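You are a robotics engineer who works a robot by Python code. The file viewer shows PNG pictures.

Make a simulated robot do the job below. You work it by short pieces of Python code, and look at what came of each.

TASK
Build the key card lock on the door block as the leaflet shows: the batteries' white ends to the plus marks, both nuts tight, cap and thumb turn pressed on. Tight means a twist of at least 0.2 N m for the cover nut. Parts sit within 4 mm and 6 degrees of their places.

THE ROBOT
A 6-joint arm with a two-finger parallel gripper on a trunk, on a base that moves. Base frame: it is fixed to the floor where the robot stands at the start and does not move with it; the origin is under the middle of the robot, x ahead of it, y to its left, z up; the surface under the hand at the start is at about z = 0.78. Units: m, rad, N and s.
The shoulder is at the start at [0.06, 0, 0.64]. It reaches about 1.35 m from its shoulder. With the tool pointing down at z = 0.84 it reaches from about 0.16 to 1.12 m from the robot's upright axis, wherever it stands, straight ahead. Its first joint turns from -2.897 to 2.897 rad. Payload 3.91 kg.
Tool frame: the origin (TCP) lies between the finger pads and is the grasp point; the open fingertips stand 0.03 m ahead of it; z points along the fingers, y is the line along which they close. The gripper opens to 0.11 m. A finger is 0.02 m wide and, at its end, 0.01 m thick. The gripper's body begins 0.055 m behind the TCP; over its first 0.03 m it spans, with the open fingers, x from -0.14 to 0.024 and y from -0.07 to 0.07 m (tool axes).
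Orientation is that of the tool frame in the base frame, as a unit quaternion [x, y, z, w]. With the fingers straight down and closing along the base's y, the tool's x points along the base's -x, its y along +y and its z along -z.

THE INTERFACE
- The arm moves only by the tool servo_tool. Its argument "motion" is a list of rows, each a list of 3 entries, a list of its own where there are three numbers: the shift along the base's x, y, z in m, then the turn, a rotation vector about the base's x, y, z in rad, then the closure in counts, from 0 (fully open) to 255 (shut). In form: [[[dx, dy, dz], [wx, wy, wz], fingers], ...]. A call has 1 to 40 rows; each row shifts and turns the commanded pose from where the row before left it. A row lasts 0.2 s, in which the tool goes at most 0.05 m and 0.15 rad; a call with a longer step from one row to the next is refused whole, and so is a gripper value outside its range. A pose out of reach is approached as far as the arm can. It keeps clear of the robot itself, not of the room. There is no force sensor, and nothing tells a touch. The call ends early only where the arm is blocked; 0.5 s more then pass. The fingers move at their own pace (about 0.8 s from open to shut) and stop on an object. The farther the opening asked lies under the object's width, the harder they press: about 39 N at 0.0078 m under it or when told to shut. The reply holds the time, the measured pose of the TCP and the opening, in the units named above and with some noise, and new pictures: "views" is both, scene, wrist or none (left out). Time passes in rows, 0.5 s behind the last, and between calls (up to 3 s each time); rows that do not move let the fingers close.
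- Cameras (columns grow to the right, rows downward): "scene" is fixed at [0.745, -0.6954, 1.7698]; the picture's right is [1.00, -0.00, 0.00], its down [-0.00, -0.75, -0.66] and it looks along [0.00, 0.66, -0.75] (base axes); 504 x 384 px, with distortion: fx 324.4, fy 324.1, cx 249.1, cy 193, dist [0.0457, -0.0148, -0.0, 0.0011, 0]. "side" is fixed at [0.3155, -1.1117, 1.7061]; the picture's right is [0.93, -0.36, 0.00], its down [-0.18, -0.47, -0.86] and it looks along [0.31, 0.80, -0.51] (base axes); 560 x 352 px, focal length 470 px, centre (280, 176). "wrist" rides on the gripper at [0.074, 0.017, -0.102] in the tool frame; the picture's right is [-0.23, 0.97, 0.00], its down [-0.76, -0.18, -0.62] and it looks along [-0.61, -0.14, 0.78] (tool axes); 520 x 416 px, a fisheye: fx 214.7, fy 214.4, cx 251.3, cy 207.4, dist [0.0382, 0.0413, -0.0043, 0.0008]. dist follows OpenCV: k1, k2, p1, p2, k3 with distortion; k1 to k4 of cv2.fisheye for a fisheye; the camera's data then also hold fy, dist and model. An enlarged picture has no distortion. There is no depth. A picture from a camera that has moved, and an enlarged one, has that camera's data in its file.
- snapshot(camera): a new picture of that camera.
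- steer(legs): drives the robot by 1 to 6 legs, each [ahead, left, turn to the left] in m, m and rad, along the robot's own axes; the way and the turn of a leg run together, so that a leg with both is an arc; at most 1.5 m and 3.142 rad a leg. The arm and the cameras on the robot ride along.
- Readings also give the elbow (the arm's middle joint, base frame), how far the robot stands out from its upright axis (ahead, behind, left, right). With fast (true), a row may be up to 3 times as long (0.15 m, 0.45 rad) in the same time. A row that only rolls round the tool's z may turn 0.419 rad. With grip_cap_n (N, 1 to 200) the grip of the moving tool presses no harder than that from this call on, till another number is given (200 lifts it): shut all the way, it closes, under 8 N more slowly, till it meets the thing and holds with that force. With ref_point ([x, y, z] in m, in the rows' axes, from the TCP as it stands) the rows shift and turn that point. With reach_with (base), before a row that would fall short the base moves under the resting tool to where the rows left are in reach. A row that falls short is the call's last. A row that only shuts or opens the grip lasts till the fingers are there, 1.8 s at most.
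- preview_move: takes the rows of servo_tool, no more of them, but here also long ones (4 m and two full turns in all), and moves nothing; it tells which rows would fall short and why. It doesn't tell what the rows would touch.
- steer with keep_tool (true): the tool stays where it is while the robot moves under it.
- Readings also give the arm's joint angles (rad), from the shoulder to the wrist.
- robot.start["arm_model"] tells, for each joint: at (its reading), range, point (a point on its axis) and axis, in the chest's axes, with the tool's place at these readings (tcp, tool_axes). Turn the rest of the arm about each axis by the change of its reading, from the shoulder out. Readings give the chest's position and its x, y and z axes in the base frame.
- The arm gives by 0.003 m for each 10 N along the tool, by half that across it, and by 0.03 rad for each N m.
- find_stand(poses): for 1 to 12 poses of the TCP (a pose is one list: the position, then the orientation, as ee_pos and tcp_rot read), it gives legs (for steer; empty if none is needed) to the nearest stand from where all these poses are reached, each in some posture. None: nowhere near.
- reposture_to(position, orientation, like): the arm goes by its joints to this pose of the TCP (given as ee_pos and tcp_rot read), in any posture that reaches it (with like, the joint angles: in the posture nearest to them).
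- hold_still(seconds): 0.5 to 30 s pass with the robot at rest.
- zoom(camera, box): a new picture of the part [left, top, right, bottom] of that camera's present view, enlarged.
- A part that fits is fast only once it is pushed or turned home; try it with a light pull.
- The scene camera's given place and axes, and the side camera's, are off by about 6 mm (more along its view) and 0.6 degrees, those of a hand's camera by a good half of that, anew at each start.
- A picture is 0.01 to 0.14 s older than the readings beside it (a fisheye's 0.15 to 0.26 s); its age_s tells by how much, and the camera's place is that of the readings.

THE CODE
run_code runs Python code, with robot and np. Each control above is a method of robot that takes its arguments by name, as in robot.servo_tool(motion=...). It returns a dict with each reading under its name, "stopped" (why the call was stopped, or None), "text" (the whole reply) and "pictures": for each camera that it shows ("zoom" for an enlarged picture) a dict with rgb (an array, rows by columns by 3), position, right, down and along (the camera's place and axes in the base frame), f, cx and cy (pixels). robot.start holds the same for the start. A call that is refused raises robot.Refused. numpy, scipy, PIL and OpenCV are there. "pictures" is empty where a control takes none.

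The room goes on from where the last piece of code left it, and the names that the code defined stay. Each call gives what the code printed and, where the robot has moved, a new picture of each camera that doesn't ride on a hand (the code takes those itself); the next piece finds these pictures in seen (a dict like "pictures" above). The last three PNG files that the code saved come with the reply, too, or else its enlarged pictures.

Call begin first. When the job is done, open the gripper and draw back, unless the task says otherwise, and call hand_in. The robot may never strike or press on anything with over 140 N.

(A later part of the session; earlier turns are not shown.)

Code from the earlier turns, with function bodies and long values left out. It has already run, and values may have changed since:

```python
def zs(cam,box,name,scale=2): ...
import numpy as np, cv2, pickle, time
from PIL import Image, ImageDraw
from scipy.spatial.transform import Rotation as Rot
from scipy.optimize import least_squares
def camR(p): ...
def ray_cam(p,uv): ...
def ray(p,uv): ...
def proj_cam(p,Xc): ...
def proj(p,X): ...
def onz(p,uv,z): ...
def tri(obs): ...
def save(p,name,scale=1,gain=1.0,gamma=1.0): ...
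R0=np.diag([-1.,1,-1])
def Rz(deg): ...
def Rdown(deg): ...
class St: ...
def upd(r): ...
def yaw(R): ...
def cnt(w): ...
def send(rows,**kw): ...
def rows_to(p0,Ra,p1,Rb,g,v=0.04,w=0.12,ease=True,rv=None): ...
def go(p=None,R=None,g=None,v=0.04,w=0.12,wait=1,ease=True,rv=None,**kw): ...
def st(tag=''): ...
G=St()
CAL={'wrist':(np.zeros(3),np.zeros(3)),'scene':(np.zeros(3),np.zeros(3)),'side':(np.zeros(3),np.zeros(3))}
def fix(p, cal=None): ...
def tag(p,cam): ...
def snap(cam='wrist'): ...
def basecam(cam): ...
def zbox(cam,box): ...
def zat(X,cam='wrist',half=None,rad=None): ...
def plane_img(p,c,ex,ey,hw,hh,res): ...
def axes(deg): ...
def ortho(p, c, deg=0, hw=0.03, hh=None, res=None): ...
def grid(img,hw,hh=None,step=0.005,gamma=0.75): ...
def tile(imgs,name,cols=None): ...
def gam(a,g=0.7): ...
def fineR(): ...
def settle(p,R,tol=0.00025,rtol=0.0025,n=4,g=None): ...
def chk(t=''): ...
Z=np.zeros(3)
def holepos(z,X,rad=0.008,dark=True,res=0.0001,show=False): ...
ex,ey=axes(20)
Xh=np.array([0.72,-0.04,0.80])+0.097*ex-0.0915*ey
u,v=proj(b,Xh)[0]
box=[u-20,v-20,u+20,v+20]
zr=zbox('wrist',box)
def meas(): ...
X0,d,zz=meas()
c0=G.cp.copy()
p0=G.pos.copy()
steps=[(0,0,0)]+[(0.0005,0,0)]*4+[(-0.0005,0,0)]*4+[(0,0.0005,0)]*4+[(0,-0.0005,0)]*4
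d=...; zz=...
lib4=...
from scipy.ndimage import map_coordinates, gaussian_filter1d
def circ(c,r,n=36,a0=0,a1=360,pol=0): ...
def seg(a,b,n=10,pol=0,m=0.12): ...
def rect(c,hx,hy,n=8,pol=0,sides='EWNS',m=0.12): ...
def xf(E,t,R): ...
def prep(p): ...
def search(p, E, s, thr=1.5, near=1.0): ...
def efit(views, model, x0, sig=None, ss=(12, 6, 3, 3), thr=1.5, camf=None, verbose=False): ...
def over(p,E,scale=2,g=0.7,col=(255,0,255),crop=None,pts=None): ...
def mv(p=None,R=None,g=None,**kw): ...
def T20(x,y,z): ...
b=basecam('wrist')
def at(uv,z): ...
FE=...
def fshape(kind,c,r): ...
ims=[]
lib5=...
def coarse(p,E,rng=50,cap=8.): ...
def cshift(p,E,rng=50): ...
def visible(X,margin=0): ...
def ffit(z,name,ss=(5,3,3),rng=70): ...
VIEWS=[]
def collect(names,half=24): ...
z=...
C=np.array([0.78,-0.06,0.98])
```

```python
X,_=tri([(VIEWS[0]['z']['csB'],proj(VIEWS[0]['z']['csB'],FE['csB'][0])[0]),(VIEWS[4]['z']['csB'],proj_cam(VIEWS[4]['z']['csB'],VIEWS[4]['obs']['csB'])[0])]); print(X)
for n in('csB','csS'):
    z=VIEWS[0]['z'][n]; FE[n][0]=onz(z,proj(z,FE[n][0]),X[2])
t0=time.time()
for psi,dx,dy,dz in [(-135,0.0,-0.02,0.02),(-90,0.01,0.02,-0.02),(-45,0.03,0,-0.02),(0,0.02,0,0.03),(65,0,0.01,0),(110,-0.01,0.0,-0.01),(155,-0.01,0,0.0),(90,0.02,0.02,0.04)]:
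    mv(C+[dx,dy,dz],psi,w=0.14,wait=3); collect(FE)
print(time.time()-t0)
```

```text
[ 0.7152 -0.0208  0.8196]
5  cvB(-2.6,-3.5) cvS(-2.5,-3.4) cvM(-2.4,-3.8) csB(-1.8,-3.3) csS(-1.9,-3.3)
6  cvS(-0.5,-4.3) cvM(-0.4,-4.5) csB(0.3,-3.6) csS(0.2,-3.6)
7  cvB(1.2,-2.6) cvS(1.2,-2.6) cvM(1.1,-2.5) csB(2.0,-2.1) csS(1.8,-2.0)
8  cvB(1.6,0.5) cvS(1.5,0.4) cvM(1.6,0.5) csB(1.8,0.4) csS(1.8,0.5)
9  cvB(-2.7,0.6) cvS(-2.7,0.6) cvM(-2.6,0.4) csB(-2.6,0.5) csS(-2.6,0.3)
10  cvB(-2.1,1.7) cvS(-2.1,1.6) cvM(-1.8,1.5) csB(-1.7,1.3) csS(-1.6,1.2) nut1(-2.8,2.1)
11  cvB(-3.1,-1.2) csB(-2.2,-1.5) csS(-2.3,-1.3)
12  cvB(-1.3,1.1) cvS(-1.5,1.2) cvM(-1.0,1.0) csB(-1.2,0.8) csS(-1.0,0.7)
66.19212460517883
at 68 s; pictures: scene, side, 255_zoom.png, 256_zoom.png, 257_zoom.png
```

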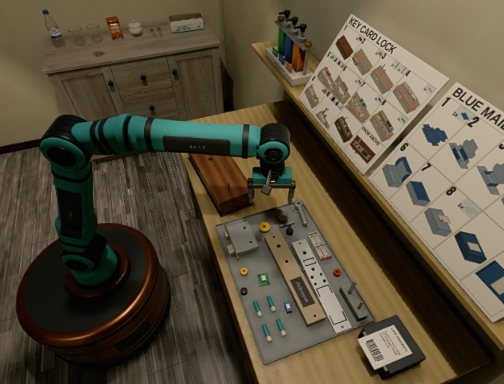

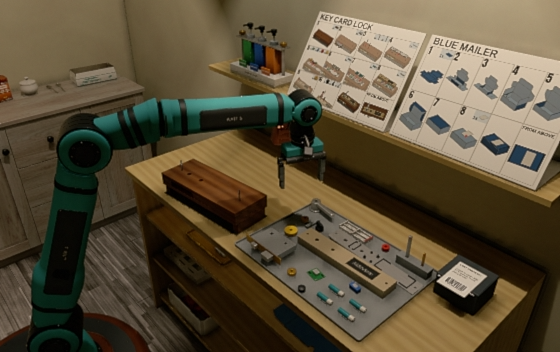

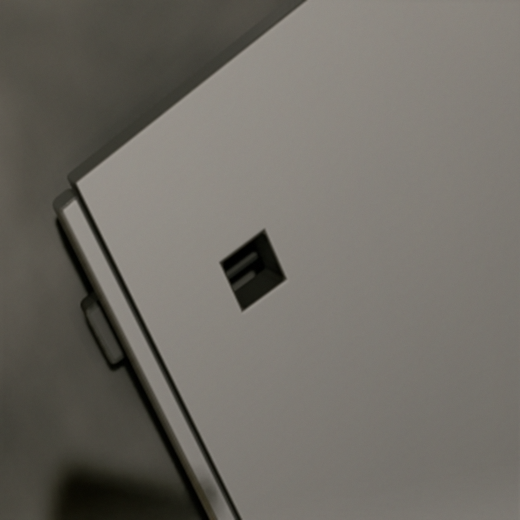

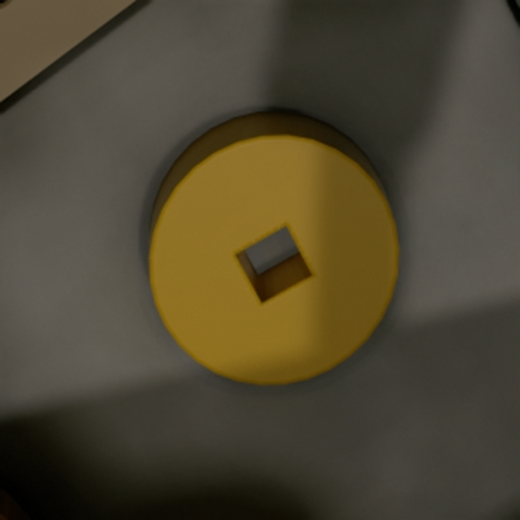

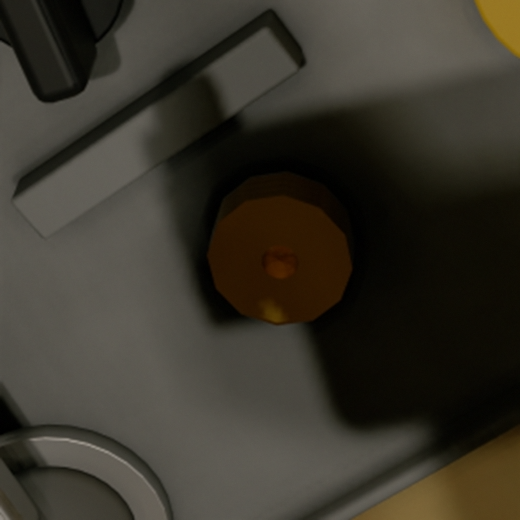

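```python
def Rt(psi,ax=0,ay=0):
    return Rz(psi)@Rot.from_rotvec(np.radians([ax,ay,0])).as_matrix()@R0
Cc=np.array([0.78,-0.06,0.81])
for psi,ax,ay,d in [(20,0,0,0.2),(20,0,25,0.2),(20,0,-25,0.22),(20,25,0,0.2),(20,-25,0,0.2),(-30,20,15,0.2),(-70,0,25,0.2),(-70,0,-25,0.22),(-70,-22,0,0.2),(-20,0,0,0.16)]:
    R=Rt(psi,ax,ay); p=Cc-R[:,2]*d
    low=min((p+R@np.array(k))[2] for k in [(0,0.065,0.03),(0,-0.065,0.03),(-0.14,0.07,-0.055),(-0.14,-0.07,-0.055),(0.1,0,-0.08)])
    mx=max((p+R@np.array(k))[0] for k in [(-0.14,0.07,-0.055),(-0.14,-0.07,-0.055),(-0.14,0,-0.16),(0,0,-0.27)])
    print(np.round(p,3),round(low,3),round(mx,3))
    if low>0.935 and mx<1.0: mv(p,R,w=0.14,wait=3); collect(FE)
pickle.dump(VIEWS,open('views.pkl','wb'))
```

```text
[ 0.78 -0.06  1.01] 0.98 0.935
13  cvB(0.2,0.5) cvS(0.1,0.5) cvM(0.3,0.5) csB(0.1,0.4) csS(0.2,0.3)
[ 0.859 -0.031  0.991] 0.964 1.042
[ 0.693 -0.092  1.009] 0.982 0.814
14  cvB(3.5,-0.8) cvS(3.4,-0.5) cvM(3.8,-1.2) csB(2.3,-0.4) csS(2.4,-0.8)
[ 0.809 -0.139  0.991] 0.937 0.97
15  cvB(1.8,1.6) cvS(1.7,1.7) cvM(1.9,1.3) csB(1.8,1.1) csS(1.8,0.9)
[0.751 0.019 0.991] 0.937 0.896
16  cvB(0.3,-2.0) cvS(0.3,-2.2) cvM(0.3,-1.8) csB(0.5,-1.9) csS(0.5,-1.5) nut2(0.4,-3.9)
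[ 0.79  -0.144  0.991] 0.942 0.949
17  cvB(0.3,0.0) cvS(0.3,0.1) cvM(0.4,-0.1) csB(0.6,-0.2) csS(0.5,-0.3)
[ 0.809 -0.139  0.991] 0.964 0.926
18  cvB(-0.3,-3.1) cvS(-0.4,-2.9) csB(0.5,-3.2) csS(0.3,-3.2)
[0.748 0.027 1.009] 0.982 0.849
19  cvB(0.7,-3.2) cvS(0.5,-3.2) cvM(0.9,-3.3) csB(0.5,-2.3) csS(0.6,-2.2)
[ 0.85  -0.034  0.995] 0.943 0.979
20  cvB(1.9,-2.7) cvS(1.8,-2.9) cvM(1.9,-2.5) csB(3.3,-2.3) csS(3.3,-2.0) nut1(0.7,-3.4)
[ 0.78 -0.06  0.97] 0.94 0.935
21  cvB(1.7,-1.2) cvS(1.6,-1.3) cvM(1.9,-1.2) csB(1.9,-1.3) csS(1.8,-1.1)
at 93 s; pictures: scene, side, 337_zoom.png, 338_zoom.png, 339_zoom.png
```

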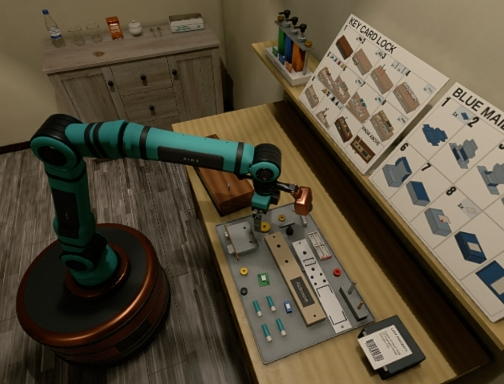

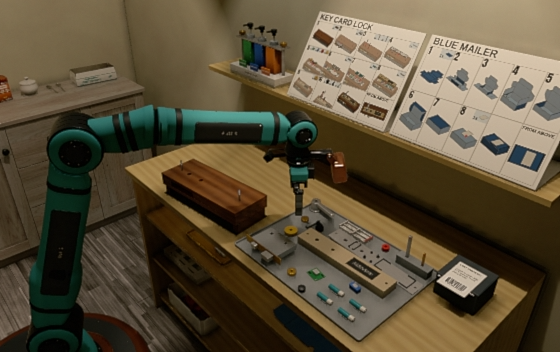

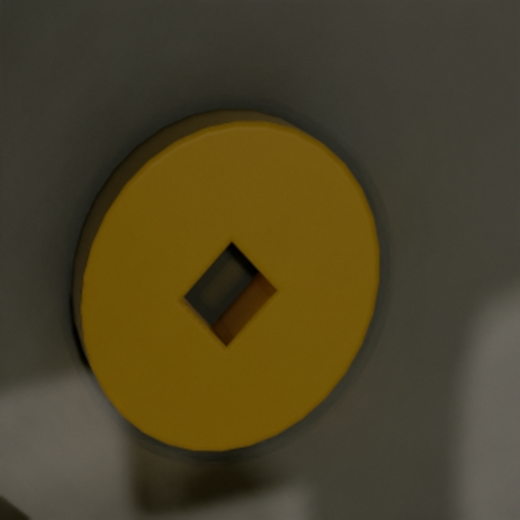

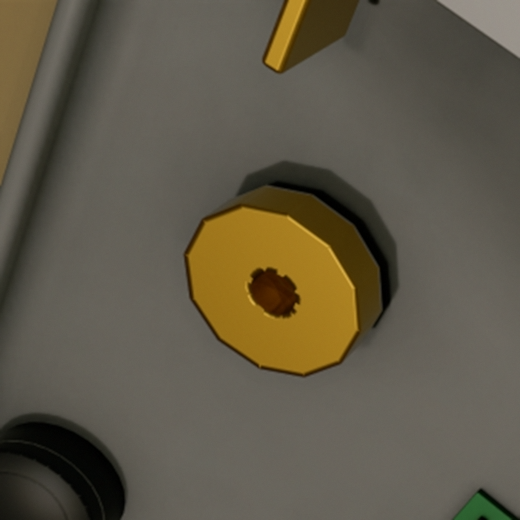

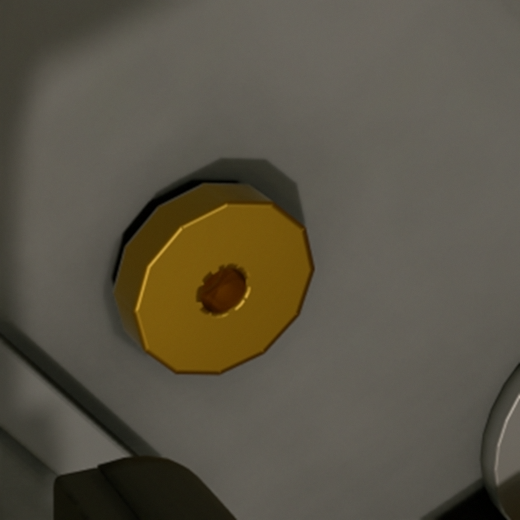

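```python
PTC0=np.mean([V['R'].T@(V['pn']-V['pos']) for V in VIEWS],0); RTC0=Rot.from_matrix([V['R'].T@V['Rn'] for V in VIEWS]).mean().as_matrix()
print(PTC0,RTC0)
def rv(R): return Rot.from_matrix(R).as_rotvec()
def rm(v): return Rot.from_rotvec(v).as_matrix()
def redetect():
    for V in VIEWS:
        V['obs']={}
        for n,z in V['z'].items():
            if n.startswith('nut'): continue
            z=fix(z); X,r,info=ffit(z,n,rng=50)
            if info['inl']>=0.75*info['tot'] and info['med']<0.35: V['obs'][n]=ray_cam(z,proj(z,X))[0]
def BA(names):
    nv=len(VIEWS); F0=np.array([FE[n][0] for n in names])
    def unpack(x): return x[:3],x[3:6],x[6:9],x[9:12],x[12:12+3*len(names)].reshape(-1,3)+F0,x[12+3*len(names):].reshape(nv,6)
    def res(x,parts=False):
        dr,dt,off,roff,F,D=unpack(x); Rtc=RTC0@rm(dr); ptc=PTC0+RTC0@dt; A=[];B=[]
        for V,d in zip(VIEWS,D):
            p=V['pos']+d[:3]; R=rm(d[3:])@V['R']; Rc=R@Rtc; pc=p+R@ptc
            for n,o in V['obs'].items():
                if n not in names: continue
                xc=(F[names.index(n)]-pc)@Rc; xc/=np.linalg.norm(xc); A.append(np.cross(xc,o)/0.00025)
            B.append(np.r_[d[:3]/0.0006,d[3:]/0.0015,(V['pn']-p-R@PTC0)/0.0007,rv(V['Rn']@(R@RTC0).T)/0.0015,(V['cmd']+off-p)/0.0008,(rv(V['cR']@R.T)+roff)/0.003])
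        if parts: return np.array(A),np.array(B)
        return np.r_[np.ravel(A),np.ravel(B)]
    o=least_squares(res,np.zeros(12+3*len(names)+6*nv),x_scale=1e-3,loss='soft_l1',f_scale=2,max_nfev=15)
    sd=np.sqrt(np.diag(np.linalg.inv(o.jac.T@o.jac))); dr,dt,off,roff,F,D=unpack(o.x); A,B=res(o.x,True)
    print('dr deg',np.degrees(dr),'+-',np.degrees(sd[:3]),'dt mm',dt*1000,'+-',sd[3:6]*1000,'off',off,roff)
    print('ray rms',A.std()*0.25,'mrad; src rms',np.round(B.std(0)*np.repeat([.6,1.5,.7,1.5,.8,3],3),2))
    for n,f,s in zip(names,F,sd[12:].reshape(-1,3)): print(n,f,s*1000); FE[n][0]=f
    for V,d in zip(VIEWS,D): V['tp']=V['pos']+d[:3]; V['tR']=rm(d[3:])@V['R']
    return dr,dt,off,roff,B
redetect(); dr,dt,off,roff,B=BA(['cvB','cvS','cvM','csB','csS']); CAL['wrist']=(dr,dt)
for V in VIEWS: print(np.round(V['cmd'],3),round(yaw(V['R'])),np.round((V['tp']-V['cmd'])*1000,1),np.round(rv(V['tR']@V['cR'].T)*1000,1),np.round((V['tp']-V['pos'])*1000,1),len(V['obs']))
save(snap(),'a.png')
```

```text
[ 0.0736  0.0174 -0.1025] [[-0.2271 -0.7616 -0.6069]
 [ 0.9739 -0.1777 -0.1414]
 [-0.0002 -0.6232  0.7821]]
dr deg [-0.064  -0.2546  0.1465] +- [0.0419 0.097  0.1065] dt mm [-0.3952 -0.2392 -4.0768] +- [0.3071 0.6526 1.253 ] off [-0.0007  0.      0.0023] [-0.0012  0.0009  0.0015]
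ray rms 0.08049893037398798 mrad; src rms [0.56 0.62 0.74 1.06 0.94 1.08 0.77 0.75 0.36 0.7  0.94 0.96 0.85 0.67 0.68 1.86 2.16 1.88]
cvB [ 0.8318 -0.0939  0.8156] [0.2705 0.2344 0.4865]
cvS [ 0.8175 -0.0568  0.8156] [0.2056 0.1578 0.4829]
cvM [ 0.8548 -0.1533  0.8157] [0.4138 0.458  0.4971]
csB [ 0.7138 -0.0203  0.8189] [0.322  0.2646 0.484 ]
csS [ 0.7359 -0.08    0.8189] [0.2345 0.1971 0.4844]
[ 0.76  -0.059  0.978] 20 [ 0.1 -0.2  2.7] [ 2.9 -1.   2.9] [ 0.6 -0.   0.7] 5
[ 0.771 -0.056  0.977] -25 [ 0.7 -0.3  2.3] [-1.5  1.4  2.5] [-0.7 -0.7 -0. ] 3
[ 0.776 -0.051  0.977] -70 [-0.6  0.8  3.4] [-4.1  3.6  2.8] [ 0.5 -0.7  0.1] 3
[ 0.784 -0.051  0.977] -115 [-0.3 -0.3  2.6] [-2.3  3.   2.1] [-0.2  0.1 -0.3] 3
[ 0.789 -0.057  0.977] -160 [-0.9  0.9  2. ] [-3.4  2.3  0.1] [ 1.  -1.1 -0.8] 3
[ 0.78  -0.08   0.997] -135 [0.6 0.1 2. ] [ 0.8 -1.   3.3] [-0.7  0.6  0.7] 5
[ 0.79  -0.04   0.957] -90 [ 0.5 -1.4  1.9] [-0.5  3.7  4.9] [ 0.4 -0.2  0.8] 4
[ 0.81  -0.06   0.957] -45 [-1.3 -0.3  3.5] [ 0.7  2.9 -0.6] [-0.3 -0.1 -0.5] 5
[ 0.8   -0.06   1.007] 0 [-1.  -0.6  2.9] [-2.7 -0.3 -0.3] [-0.4  0.  -0.6] 5
[ 0.78  -0.05   0.977] 65 [-0.8  0.6  1.5] [-1.4  1.7  2.7] [ 0.4  0.3 -0.4] 5
[ 0.77  -0.06   0.967] 110 [-1.3  0.9  1.8] [-1.9  3.   1.6] [ 0.  -0.8  0.4] 5
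[ 0.77  -0.06   0.977] 155 [-1.  -0.4  2.1] [3.1 1.5 2.4] [ 0.6  0.9 -0.7] 4
[ 0.8   -0.04   1.017] 90 [-1.3 -0.8  1.9] [-1.1 -0.4 -1.2] [-0.1  1.1 -0.6] 5
[ 0.78  -0.06   1.007] 20 [-0.8  0.8  2.1] [-2.2  3.8  1.6] [0.3 0.3 0.3] 5
[ 0.692 -0.092  1.006] 20 [-0.5  0.   1.7] [-0.9  0.8  0.5] [ 1.2  0.6 -0.3] 5
[ 0.809 -0.139  0.988] 20 [-2.4 -0.5  2.8] [-0.4 -0.8 -1.5] [-1.1 -0.1 -0.3] 5
[0.751 0.019 0.988] 20 [1.3 0.9 1.9] [-1.7 -0.3 -0.1] [0.5 0.4 0.2] 5
[ 0.79  -0.144  0.988] -30 [-1.8  0.2  2.9] [-3.7  4.2 -1.9] [ 0.   0.1 -0.1] 5
[ 0.809 -0.139  0.988] -70 [-1.2  1.3  2.9] [ 0.4 -2.2  2.9] [0.5 0.7 2.3] 5
[0.748 0.027 1.006] -70 [-1.  -0.5  1.4] [-0.2 -0.5  2.1] [-0.4  1.1  0.7] 5
[ 0.85  -0.034  0.992] -70 [-1.1 -0.1  2.8] [-2.4 -2.5  4.9] [-0.3 -0.8  1.4] 5
[ 0.78  -0.06   0.967] -20 [-0.8 -0.3  0.6] [-2.8 -2.8  1.2] [ 0.   0.6 -0.6] 5
at 93 s; pictures: a.png
```

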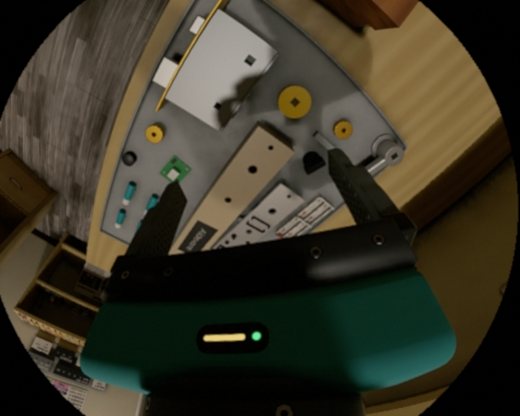

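```python
G.off=np.array([-0.0007,0,0.0023])
mv([0.78,-0.06,0.98],20,wait=2)
def toolcam(z,cal=None):
    dr,dt=CAL['wrist'] if cal is None else cal
    q=dict(z); R=RTC0@rm(dr); q['position']=PTC0+RTC0@dt; q['right'],q['down'],q['along']=R.T; return q
RTC=RTC0;PTC=PTC0
def ztool(Xt,half=36):
    b=toolcam(basecam('wrist')); u,v=proj(b,Xt)[0]; return zbox('wrist',[u-half,v-half,u+half,v+half])
def grip(w=None,g=None,wait=2,**kw):
    g=cnt(w) if g is None else g
    return send([(Z,Z,g)]*(1+wait),**kw)
FING=[]
for w in (0.11,0.07,0.04,0.015):
    grip(w); hold=upd(robot.hold_still(seconds=0.5)); zs_=[toolcam(ztool([0,s*G.w/2,0.012],26)) for s in(-1,1)]; FING.append((G.w,zs_)); print(w,G.w)
ims=[]
for w,zz in FING[:2]:
    for s,z in zip((-1,1),zz):
        img,X=plane_img(z,[0,s*w/2,0.01],np.array([1.,0,0]),np.array([0,0,1.]),0.015,0.025,0.00007); ims.append(grid(img,0.015,0.025,gamma=0.45))
tile(ims,'a.png'); tile([gam(z['rgb'],.5) for w,zz in FING[1:3] for z in zz],'b.png',2)
```

```text
0.11 0.1099
0.07 0.0702
0.04 0.04
0.015 0.0149
at 101 s; pictures: scene, side, a.png, b.png
```

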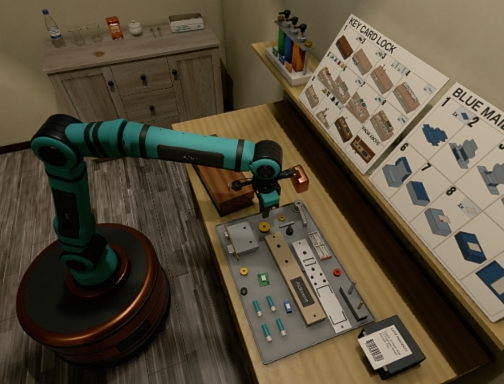

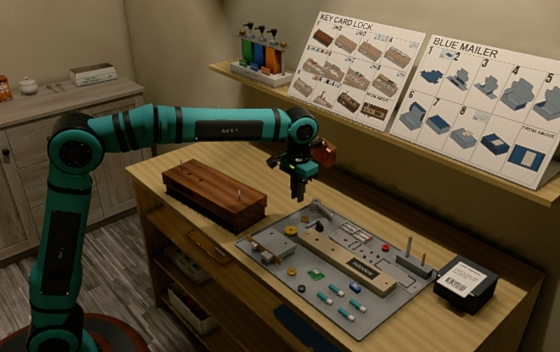

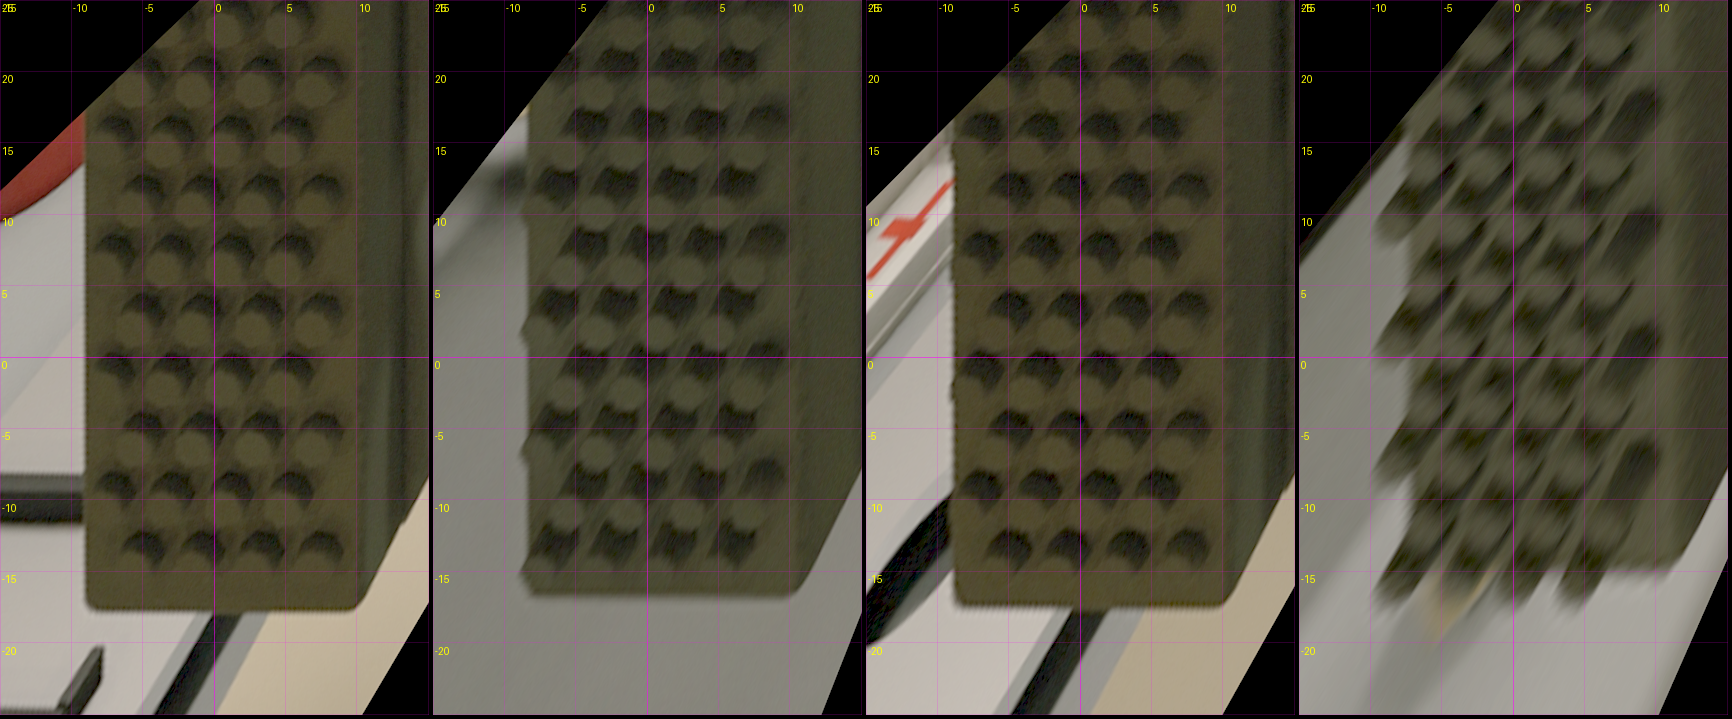

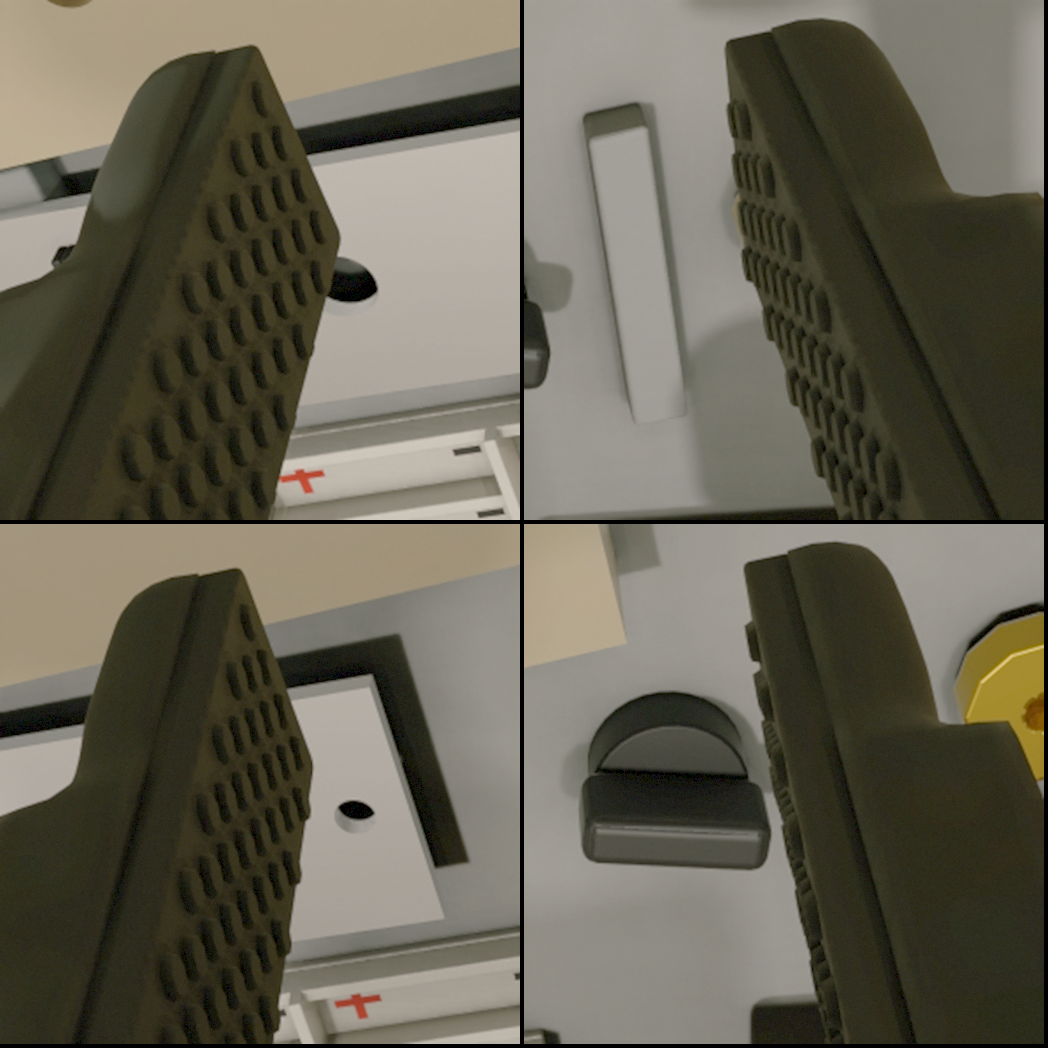

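```python
fv=[];fm=[]
for w,zz in FING:
    for s,z in zip((-1,1),zz): fv.append(z); fm.append((w,s))
def fmodel(x,k):
    cx,cy,e,zt,hx=x[:5]; w,s=fm[k]; y=s*(w/2+e)
    E=[seg([hx,y+s*0.0007,zt],[hx,y+s*0.0028,zt],6,m=0.05)]
    if s<0 and w>0.03 or w>0.1:
        E.append(seg([-hx,y,zt],[hx,y,zt],14))
    if s<0 and w>0.06: E.append(seg([-hx,y,zt],[-hx,y,0.0],14))
    if s>0 and w<0.05: E.append(seg([hx,y,zt-0.0005],[hx,y,zt-0.003],4))
    E=np.vstack(E); E[:,:3]+=[cx,cy,0]; return E
x,info=efit(fv,fmodel,[0,0,0.0005,0.0285,0.0095],[0.002,0.002,0.001,0.003,0.001],ss=(10,6,4,3),verbose=True); print(x*1000,info['sd']*1000)
tile([over(z,fmodel(x,k),0.8,0.5) for k,z in enumerate(fv)],'a.png',4)
print(toolcam(fv[0])['position'])
```

```text
fit inl 129/140/140 med 0.20 px
[-0.2962 -0.015   0.6525 29.1009  9.666 ] [0.0679 0.0182 0.0421 0.1205 0.0245]
[ 0.0763  0.0176 -0.1056]
at 101 s; pictures: a.png
```

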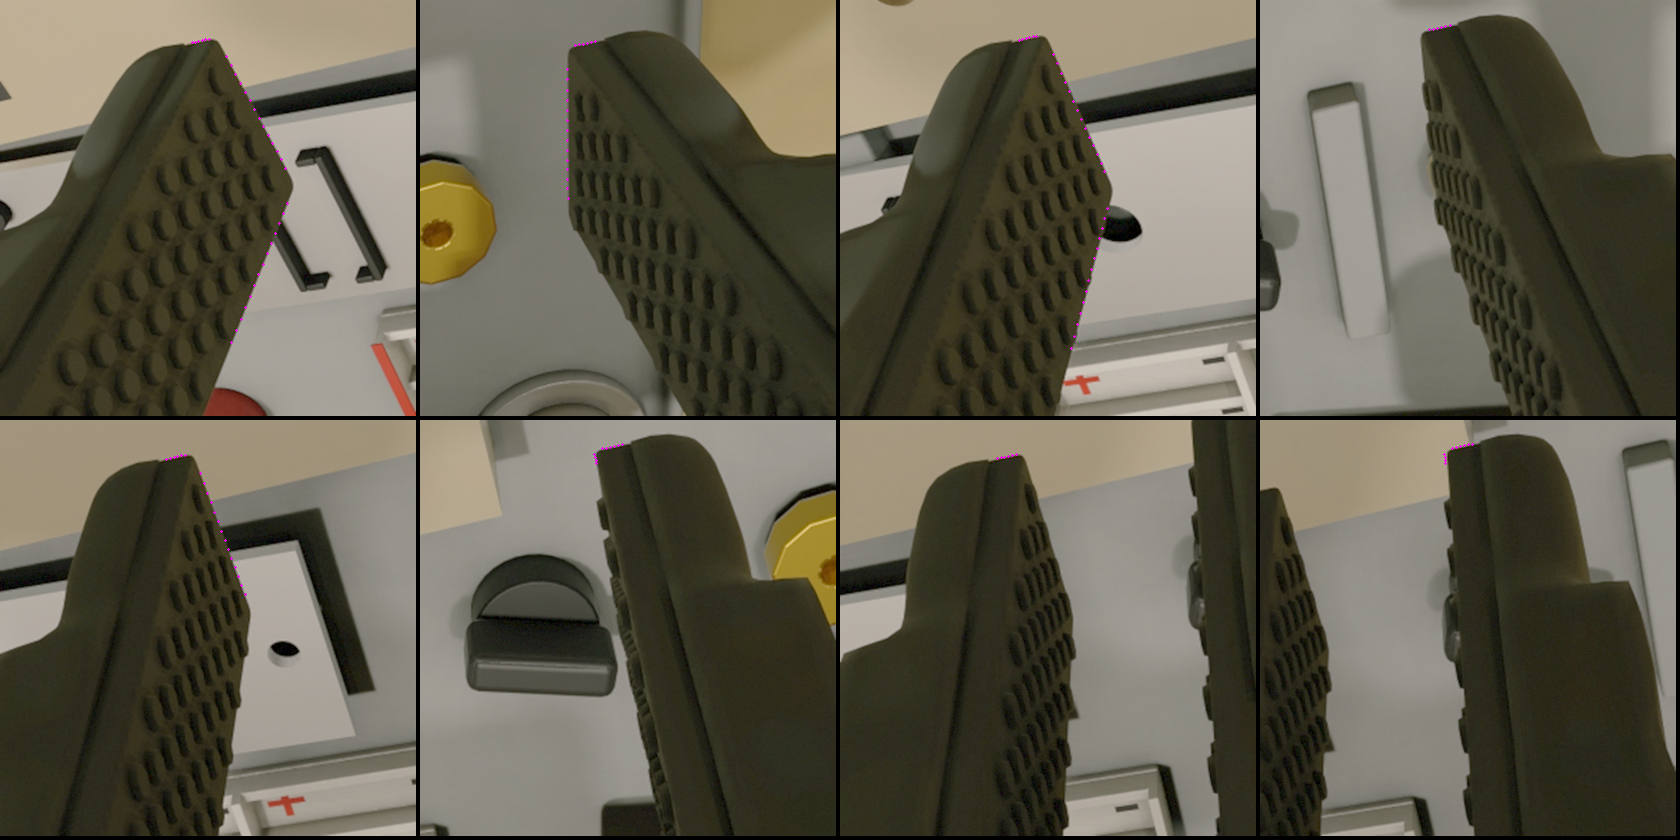

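```python
PTRUE=np.array([0.0766,0.01762,-0.1052])
def BA2(names):
    nv=len(VIEWS); F0=np.array([FE[n][0] for n in names])
    def res(x):
        dr,off=x[:3],x[3:6]; F=x[6:6+3*len(names)].reshape(-1,3)+F0; D=x[6+3*len(names):].reshape(nv,6); Rtc=RTC0@rm(dr); A=[]
        for V,d in zip(VIEWS,D):
            p=V['pos']+d[:3]; R=rm(d[3:])@V['R']; Rc=R@Rtc; pc=p+R@PT
            for n,o in V['obs'].items():
                if n not in names: continue
                xc=(F[names.index(n)]-pc)@Rc; xc/=np.linalg.norm(xc); A.append(np.cross(xc,o)/0.00015)
            A.append(np.r_[d[:3]/0.0006,d[3:]/0.001,(V['pn']-p-R@PTC0)/0.0008,rv(V['Rn']@(R@RTC0).T)/0.0008,(V['cmd']+off-p)/0.0008])
        return np.concatenate(A)
    o=least_squares(res,np.zeros(6+3*len(names)+6*nv),x_scale=1e-3,loss='soft_l1',f_scale=2,max_nfev=12)
    sd=np.sqrt(np.diag(np.linalg.inv(o.jac.T@o.jac))); print(np.degrees(o.x[:3]),np.degrees(sd[:3]),o.cost)
    for n,f in zip(names,o.x[6:6+3*len(names)].reshape(-1,3)+F0): FE[n][0]=f
    return o.x[:3]
PT=PTRUE.copy()
for it in range(3):
    dr=BA2(['cvB','cvS','cvM','csB','csS']); CAL['wrist']=(dr,RTC0.T@(PT-PTC0))
    fv=[toolcam(z) for z in fv]
    x,info=efit(fv,fmodel,[0,0,0.00065,0.0295,0.00966],[0.002,0.002,0.001,0.003,0.001],ss=(6,4,3),verbose=True); print(x*1000)
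    PT=PT-[x[0],x[1],(x[3]-0.0296)*0.7]; print(PT)
CAL['wrist']=(dr,RTC0.T@(PT-PTC0)); RT=RTC0@rm(dr)
lib6=r'''
def setpose(p,tp,tR):
    q=dict(p); R=tR@RT; q['position']=tp+tR@PT; q['right'],q['down'],q['along']=R.T; q['tp']=np.array(tp); q['tRe']=tR; return q
def tag(p,cam):
    p=dict(p); p['cam']=cam; p['Rn']=camR(p); p['pn']=np.array(p['position'],float); p['tcp']=G.pos.copy(); p['tR']=G.R.copy(); p['w']=G.w; p['gid']=G.gid; p['cmd']=G.cp.copy()
    if cam!='wrist': return fix(p)
    Ra=p['Rn']@RTC0.T; R=rm(rv(G.R@Ra.T)*0.3)@Ra
    tp=0.6*G.pos+0.4*(p['pn']-R@PTC0)
    return setpose(p,tp,R)
def toolcam(z): return setpose(z,np.zeros(3),np.eye(3))
def upd(r):
    G.r=r; G.pos=np.array(r['ee_pos'],float); G.R=Rot.from_quat(r['tcp_rot']).as_matrix(); G.w=r['grip_width']; G.q=np.array(r['joint angles']); G.gid+=1
    if r.get('stopped'): print('STOPPED:',r['stopped'])
    return r
def adj(p,d):
    if p['cam']!='wrist': return p
    return setpose(p,p['tp']+d[:3],rm(d[3:])@p['tRe'] if len(d)>3 else p['tRe'])
def gfit(views,model,x0,sig,ss=(10,5,3,3),ps=0.00045,rs=0.0006,**kw):
    # like efit, with a pose correction for each rest pose of the wrist camera
    gs=sorted({v['gid'] for v in views if v['cam']=='wrist'}); n=len(x0)
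    for v in views: prep(v)
    def camf(x,k,p):
        if p['cam']!='wrist': return p
        i=n+6*gs.index(p['gid']); return adj(p,x[i:i+6])
    x,info=efit(views,lambda x,k:model(x[:n],k),np.r_[x0,np.zeros(6*len(gs))],np.r_[sig,np.tile([ps]*3+[rs]*3,len(gs))],ss=ss,camf=camf,**kw)
    info['views']=[camf(x,k,v) for k,v in enumerate(views)]; info['d']=x[n:].reshape(-1,6); info['sd']=info['sd'][:n]
    return x[:n],info
'''
open('lib6.py','w').write(lib6); exec(lib6); G.gid=0
grip(0.11)
mv([0.66,0.16,1.02],26.7); mv([0.60,0.28,1.0],26.7,wait=3)
p=snap(); save(p,'a.png',2,gamma=.8)
z=zbox('wrist',[130,10,390,270]); img,X=ortho(z,[0.57,0.28,0.87],26.7,0.13,0.2,0.0004); Image.fromarray(grid(img,0.13,0.2,step=0.01)).save('b.png')
```

```text
[-0.0782 -0.1143 -0.0346] [0.0223 0.041  0.0674] 381.64303177652863
fit inl 96/140/140 med 0.66 px
[-0.2441  0.3099  0.6475 29.4284  9.7767]
[ 0.0768  0.0173 -0.1051]
[-0.0895 -0.0733 -0.0228] [0.022  0.0399 0.0643] 301.64951083392964
fit inl 97/140/140 med 0.64 px
[-0.0985  0.1103  0.6842 29.6339  9.7735]
[ 0.0769  0.0172 -0.1051]
[-0.0884 -0.057  -0.0177] [0.0223 0.0402 0.0653] 347.9928275745733
fit inl 97/140/140 med 0.65 px
[-0.0102  0.0497  0.6877 29.6251  9.7704]
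[ 0.077   0.0172 -0.1051]
at 108 s; pictures: scene, side, a.png, b.png
```

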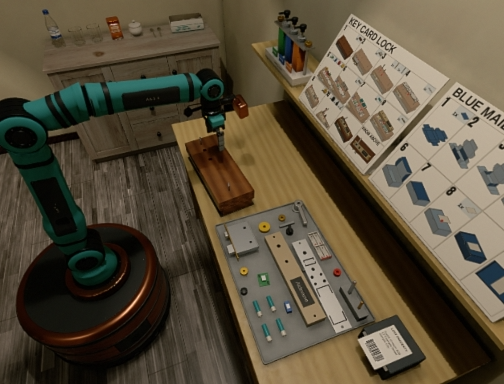

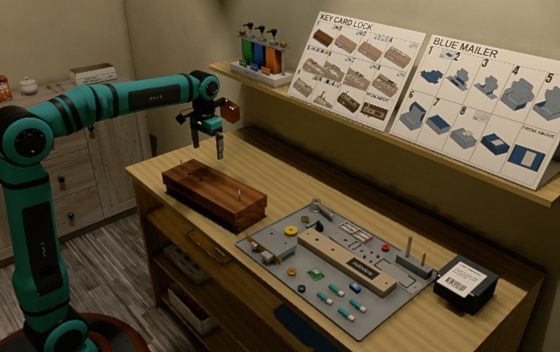

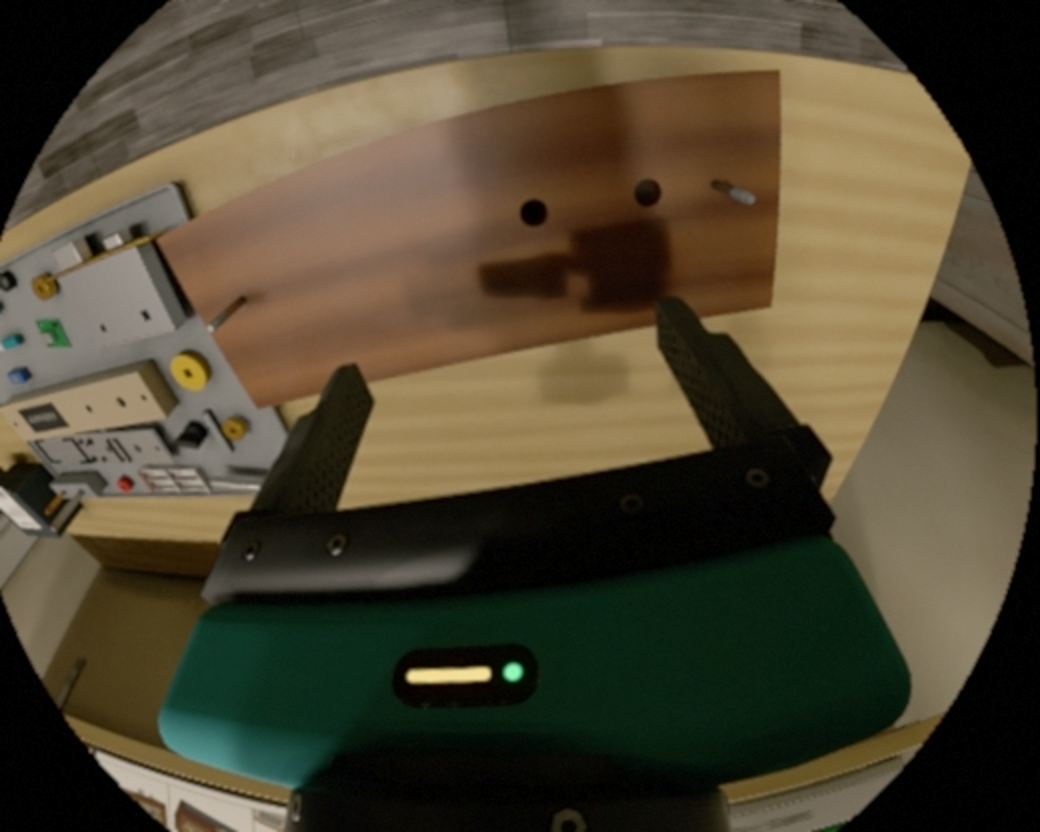

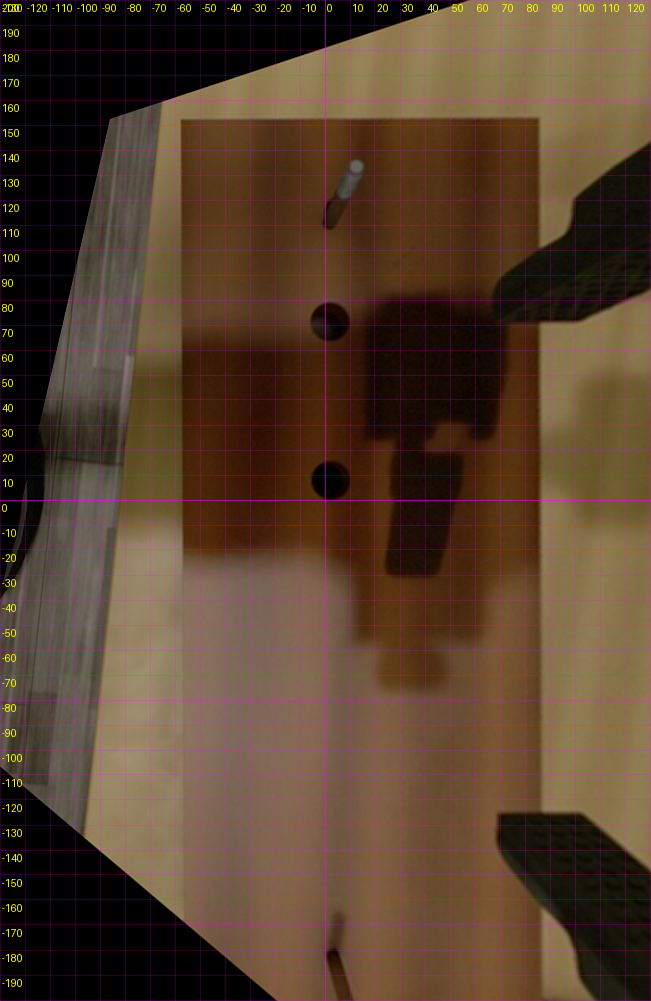

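```python
names=['cvB','cvS','cvM','csB','csS']
def camt(z,dr,pt):
    q=dict(z); R=RTC0@rm(dr); q['position']=pt; q['right'],q['down'],q['along']=R.T; return q
xx,info=efit(fv,lambda x,k:fmodel([0,0,x[6],0.0296,x[7]],k),np.r_[dr,PT,0.00065,0.00966],[.005]*3+[.002]*3+[.001,.001],ss=(6,4,3,3),camf=lambda x,k,p:camt(p,x[:3],x[3:6]),verbose=True)
print(np.degrees(xx[:3]),xx[3:]*1000,np.degrees(info['sd'][:3]),info['sd'][3:]*1000); FM=info['M']
nv=len(VIEWS); F0=np.array([FE[n][0] for n in names])
POS=np.array([V['pos'] for V in VIEWS]); RR=Rot.from_matrix([V['R'] for V in VIEWS]); PN=np.array([V['pn'] for V in VIEWS]); RN=Rot.from_matrix([V['Rn']@RTC0.T for V in VIEWS]); CM=np.array([V['cmd'] for V in VIEWS])
oi=[(i,names.index(n),o) for i,V in enumerate(VIEWS) for n,o in V['obs'].items() if n in names]; vi=np.array([a[0] for a in oi]); fi=np.array([a[1] for a in oi]); oo=np.array([a[2] for a in oi])
def res(x,parts=False):
    dr,pt,e,hx,off=x[:3],x[3:6],x[6],x[7],x[8:11]; F=x[11:26].reshape(-1,3)+F0; D=x[26:].reshape(nv,6)
    P=POS+D[:,:3]; R=Rot.from_rotvec(D[:,3:])*RR; Rc=R*Rot.from_matrix(RTC0@rm(dr)); pc=P+R.apply(pt)
    xc=Rc[vi].inv().apply(F[fi]-pc[vi]); xc/=np.linalg.norm(xc,axis=1,keepdims=True)
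    A=np.cross(xc,oo)/0.00015
    B=np.c_[D[:,:3]/0.0006,D[:,3:]/0.001,(PN-P-R.apply(PTC0))/0.0008,(RN*R.inv()).as_rotvec()/0.0008,(CM+off-P)/0.0008]
    Fg=np.concatenate([((proj(camt(fv[k],dr,pt),fmodel([0,0,e,0.0296,hx],k)[ok,:3])-m[ok])*n[ok]).sum(1) for k,(m,n,ok) in enumerate(FM)])/0.8
    if parts: return A,B,Fg
    return np.r_[A.ravel(),B.ravel(),Fg]
o=least_squares(res,np.r_[xx,np.zeros(18+6*nv)],x_scale=1e-3,method='lm')
A,B,Fg=res(o.x,True); sd=np.sqrt(np.diag(np.linalg.inv(o.jac.T@o.jac)))
print(o.cost,A.std(),np.abs(A).max(),B.std(0),Fg.std()); print(np.degrees(o.x[:3]),np.degrees(sd[:3]),o.x[3:11]*1000,sd[3:11]*1000); print(o.x[11:26].reshape(-1,3)+F0)
save(z,'a.png')
```

```text
fit inl 127/140/140 med 0.20 px
[ 0.075  -0.0967  0.1591] [  76.4679   17.0651 -105.403     0.6947    9.6589] [0.1835 0.072  0.0319] [0.4108 0.2164 0.2695 0.0379 0.0316]
238.44598097413373 0.5171788383807144 2.5146313255504835 [0.9297 1.1758 1.2711 1.0219 0.7948 1.0506 1.0876 1.1179 0.4856 0.6847 0.7792 1.1282 1.0644 0.9091 0.8628] 0.7390984709442194
[-0.0711 -0.2192  0.1422] [0.0227 0.022  0.0129] [  76.7145   17.5014 -105.1565    0.6834    9.6803   -0.6835    0.0096    2.205 ] [0.0632 0.0641 0.0698 0.0197 0.016  0.199  0.199  0.1989]
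[[ 0.8319 -0.0939  0.8148]
 [ 0.8174 -0.0568  0.8148]
 [ 0.8549 -0.1533  0.8149]
 [ 0.7136 -0.0203  0.818 ]
 [ 0.7357 -0.08    0.818 ]]
at 108 s; pictures: a.png
```

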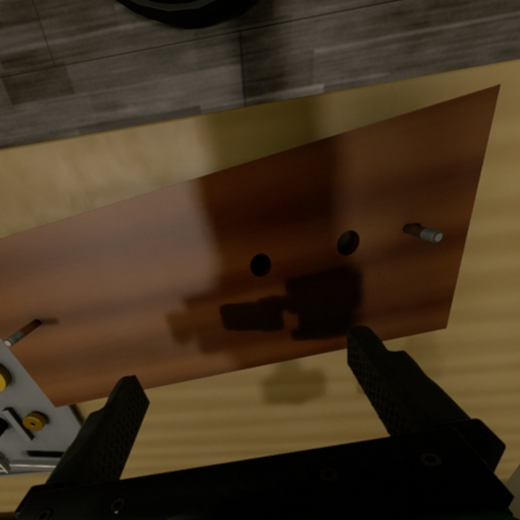

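```python
dr=o.x[:3].copy(); PT=o.x[3:6].copy(); RT=RTC0@rm(dr); CAL['wrist']=(dr,RTC0.T@(PT-PTC0))
for n,f in zip(names,o.x[11:26].reshape(-1,3)+F0): FE[n][0]=f
pickle.dump((PT,RT,PTC0,RTC0),open('he.pkl','wb'))
bx,by=axes(26.8); BO=np.array([0.57,0.28,0.87])+0.002*bx+0.071*by; BY=26.8
def Bp(x,y,z=0): return BO+Rz(BY)@np.array([x,y,z],float)
def toB(X): return (np.array(X)-BO)@Rz(BY)
def infinger(X):
    # is the line of sight to X blocked by a finger?
    b=basecam('wrist'); o=PT; d=(np.array(X)-G.pos)@G.R-o
    for t in np.linspace(0.05,1,60):
        q=o+d*t*min(1,0.2/np.linalg.norm(d))
        if abs(q[0])<0.013 and -0.06<q[2]<0.033 and G.w/2-0.002<abs(q[1])<G.w/2+0.02: return True
    return False
BP={'c1':(-0.059,0.081,0),'c2':(0.084,0.081,0),'c3':(0.084,-0.297,0),'c4':(-0.059,-0.297,0),'h1':(0,0,0),'h2':(0,-0.0635,0),'s1':(0,0.04,0.022),'s2':(0,-0.254,0.022)}
BV=[]
def bcollect():
    s=''
    for n,q in BP.items():
        X=Bp(*q); u,v=proj(basecam('wrist'),X)[0]
        if visible(X) and not infinger(X) and np.hypot(u-251,v-207)<205:
            z=zat(X,half=32); z['name']=n; BV.append(z); s+=' '+n
    print(s)
bcollect()
for q,psi in [((0.03,0.02,0.10),26.8),((0.02,-0.04,0.11),-60),((0.0,-0.03,0.11),-140),((0.01,-0.16,0.14),-63),((0.03,-0.24,0.10),26.8),((0.0,-0.22,0.11),110)]:
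    mv(Bp(*q),psi,wait=3,w=0.14); bcollect()
tile([over(z,None,0.6,pts=Bp(*BP[z['name']])) for z in BV[:24]],'a.png',6)
```

```text
c2 c3 c4 h1 h2 s1 s2
 c1 c2 c3 h1 h2 s1
 c1 h1 h2 s1
 c2 c4 h1 h2 s1 s2
 c3 c4 h2 s2
 c3 c4 h2 s2
 c3 c4 s2
at 126 s; pictures: scene, side, a.png
```

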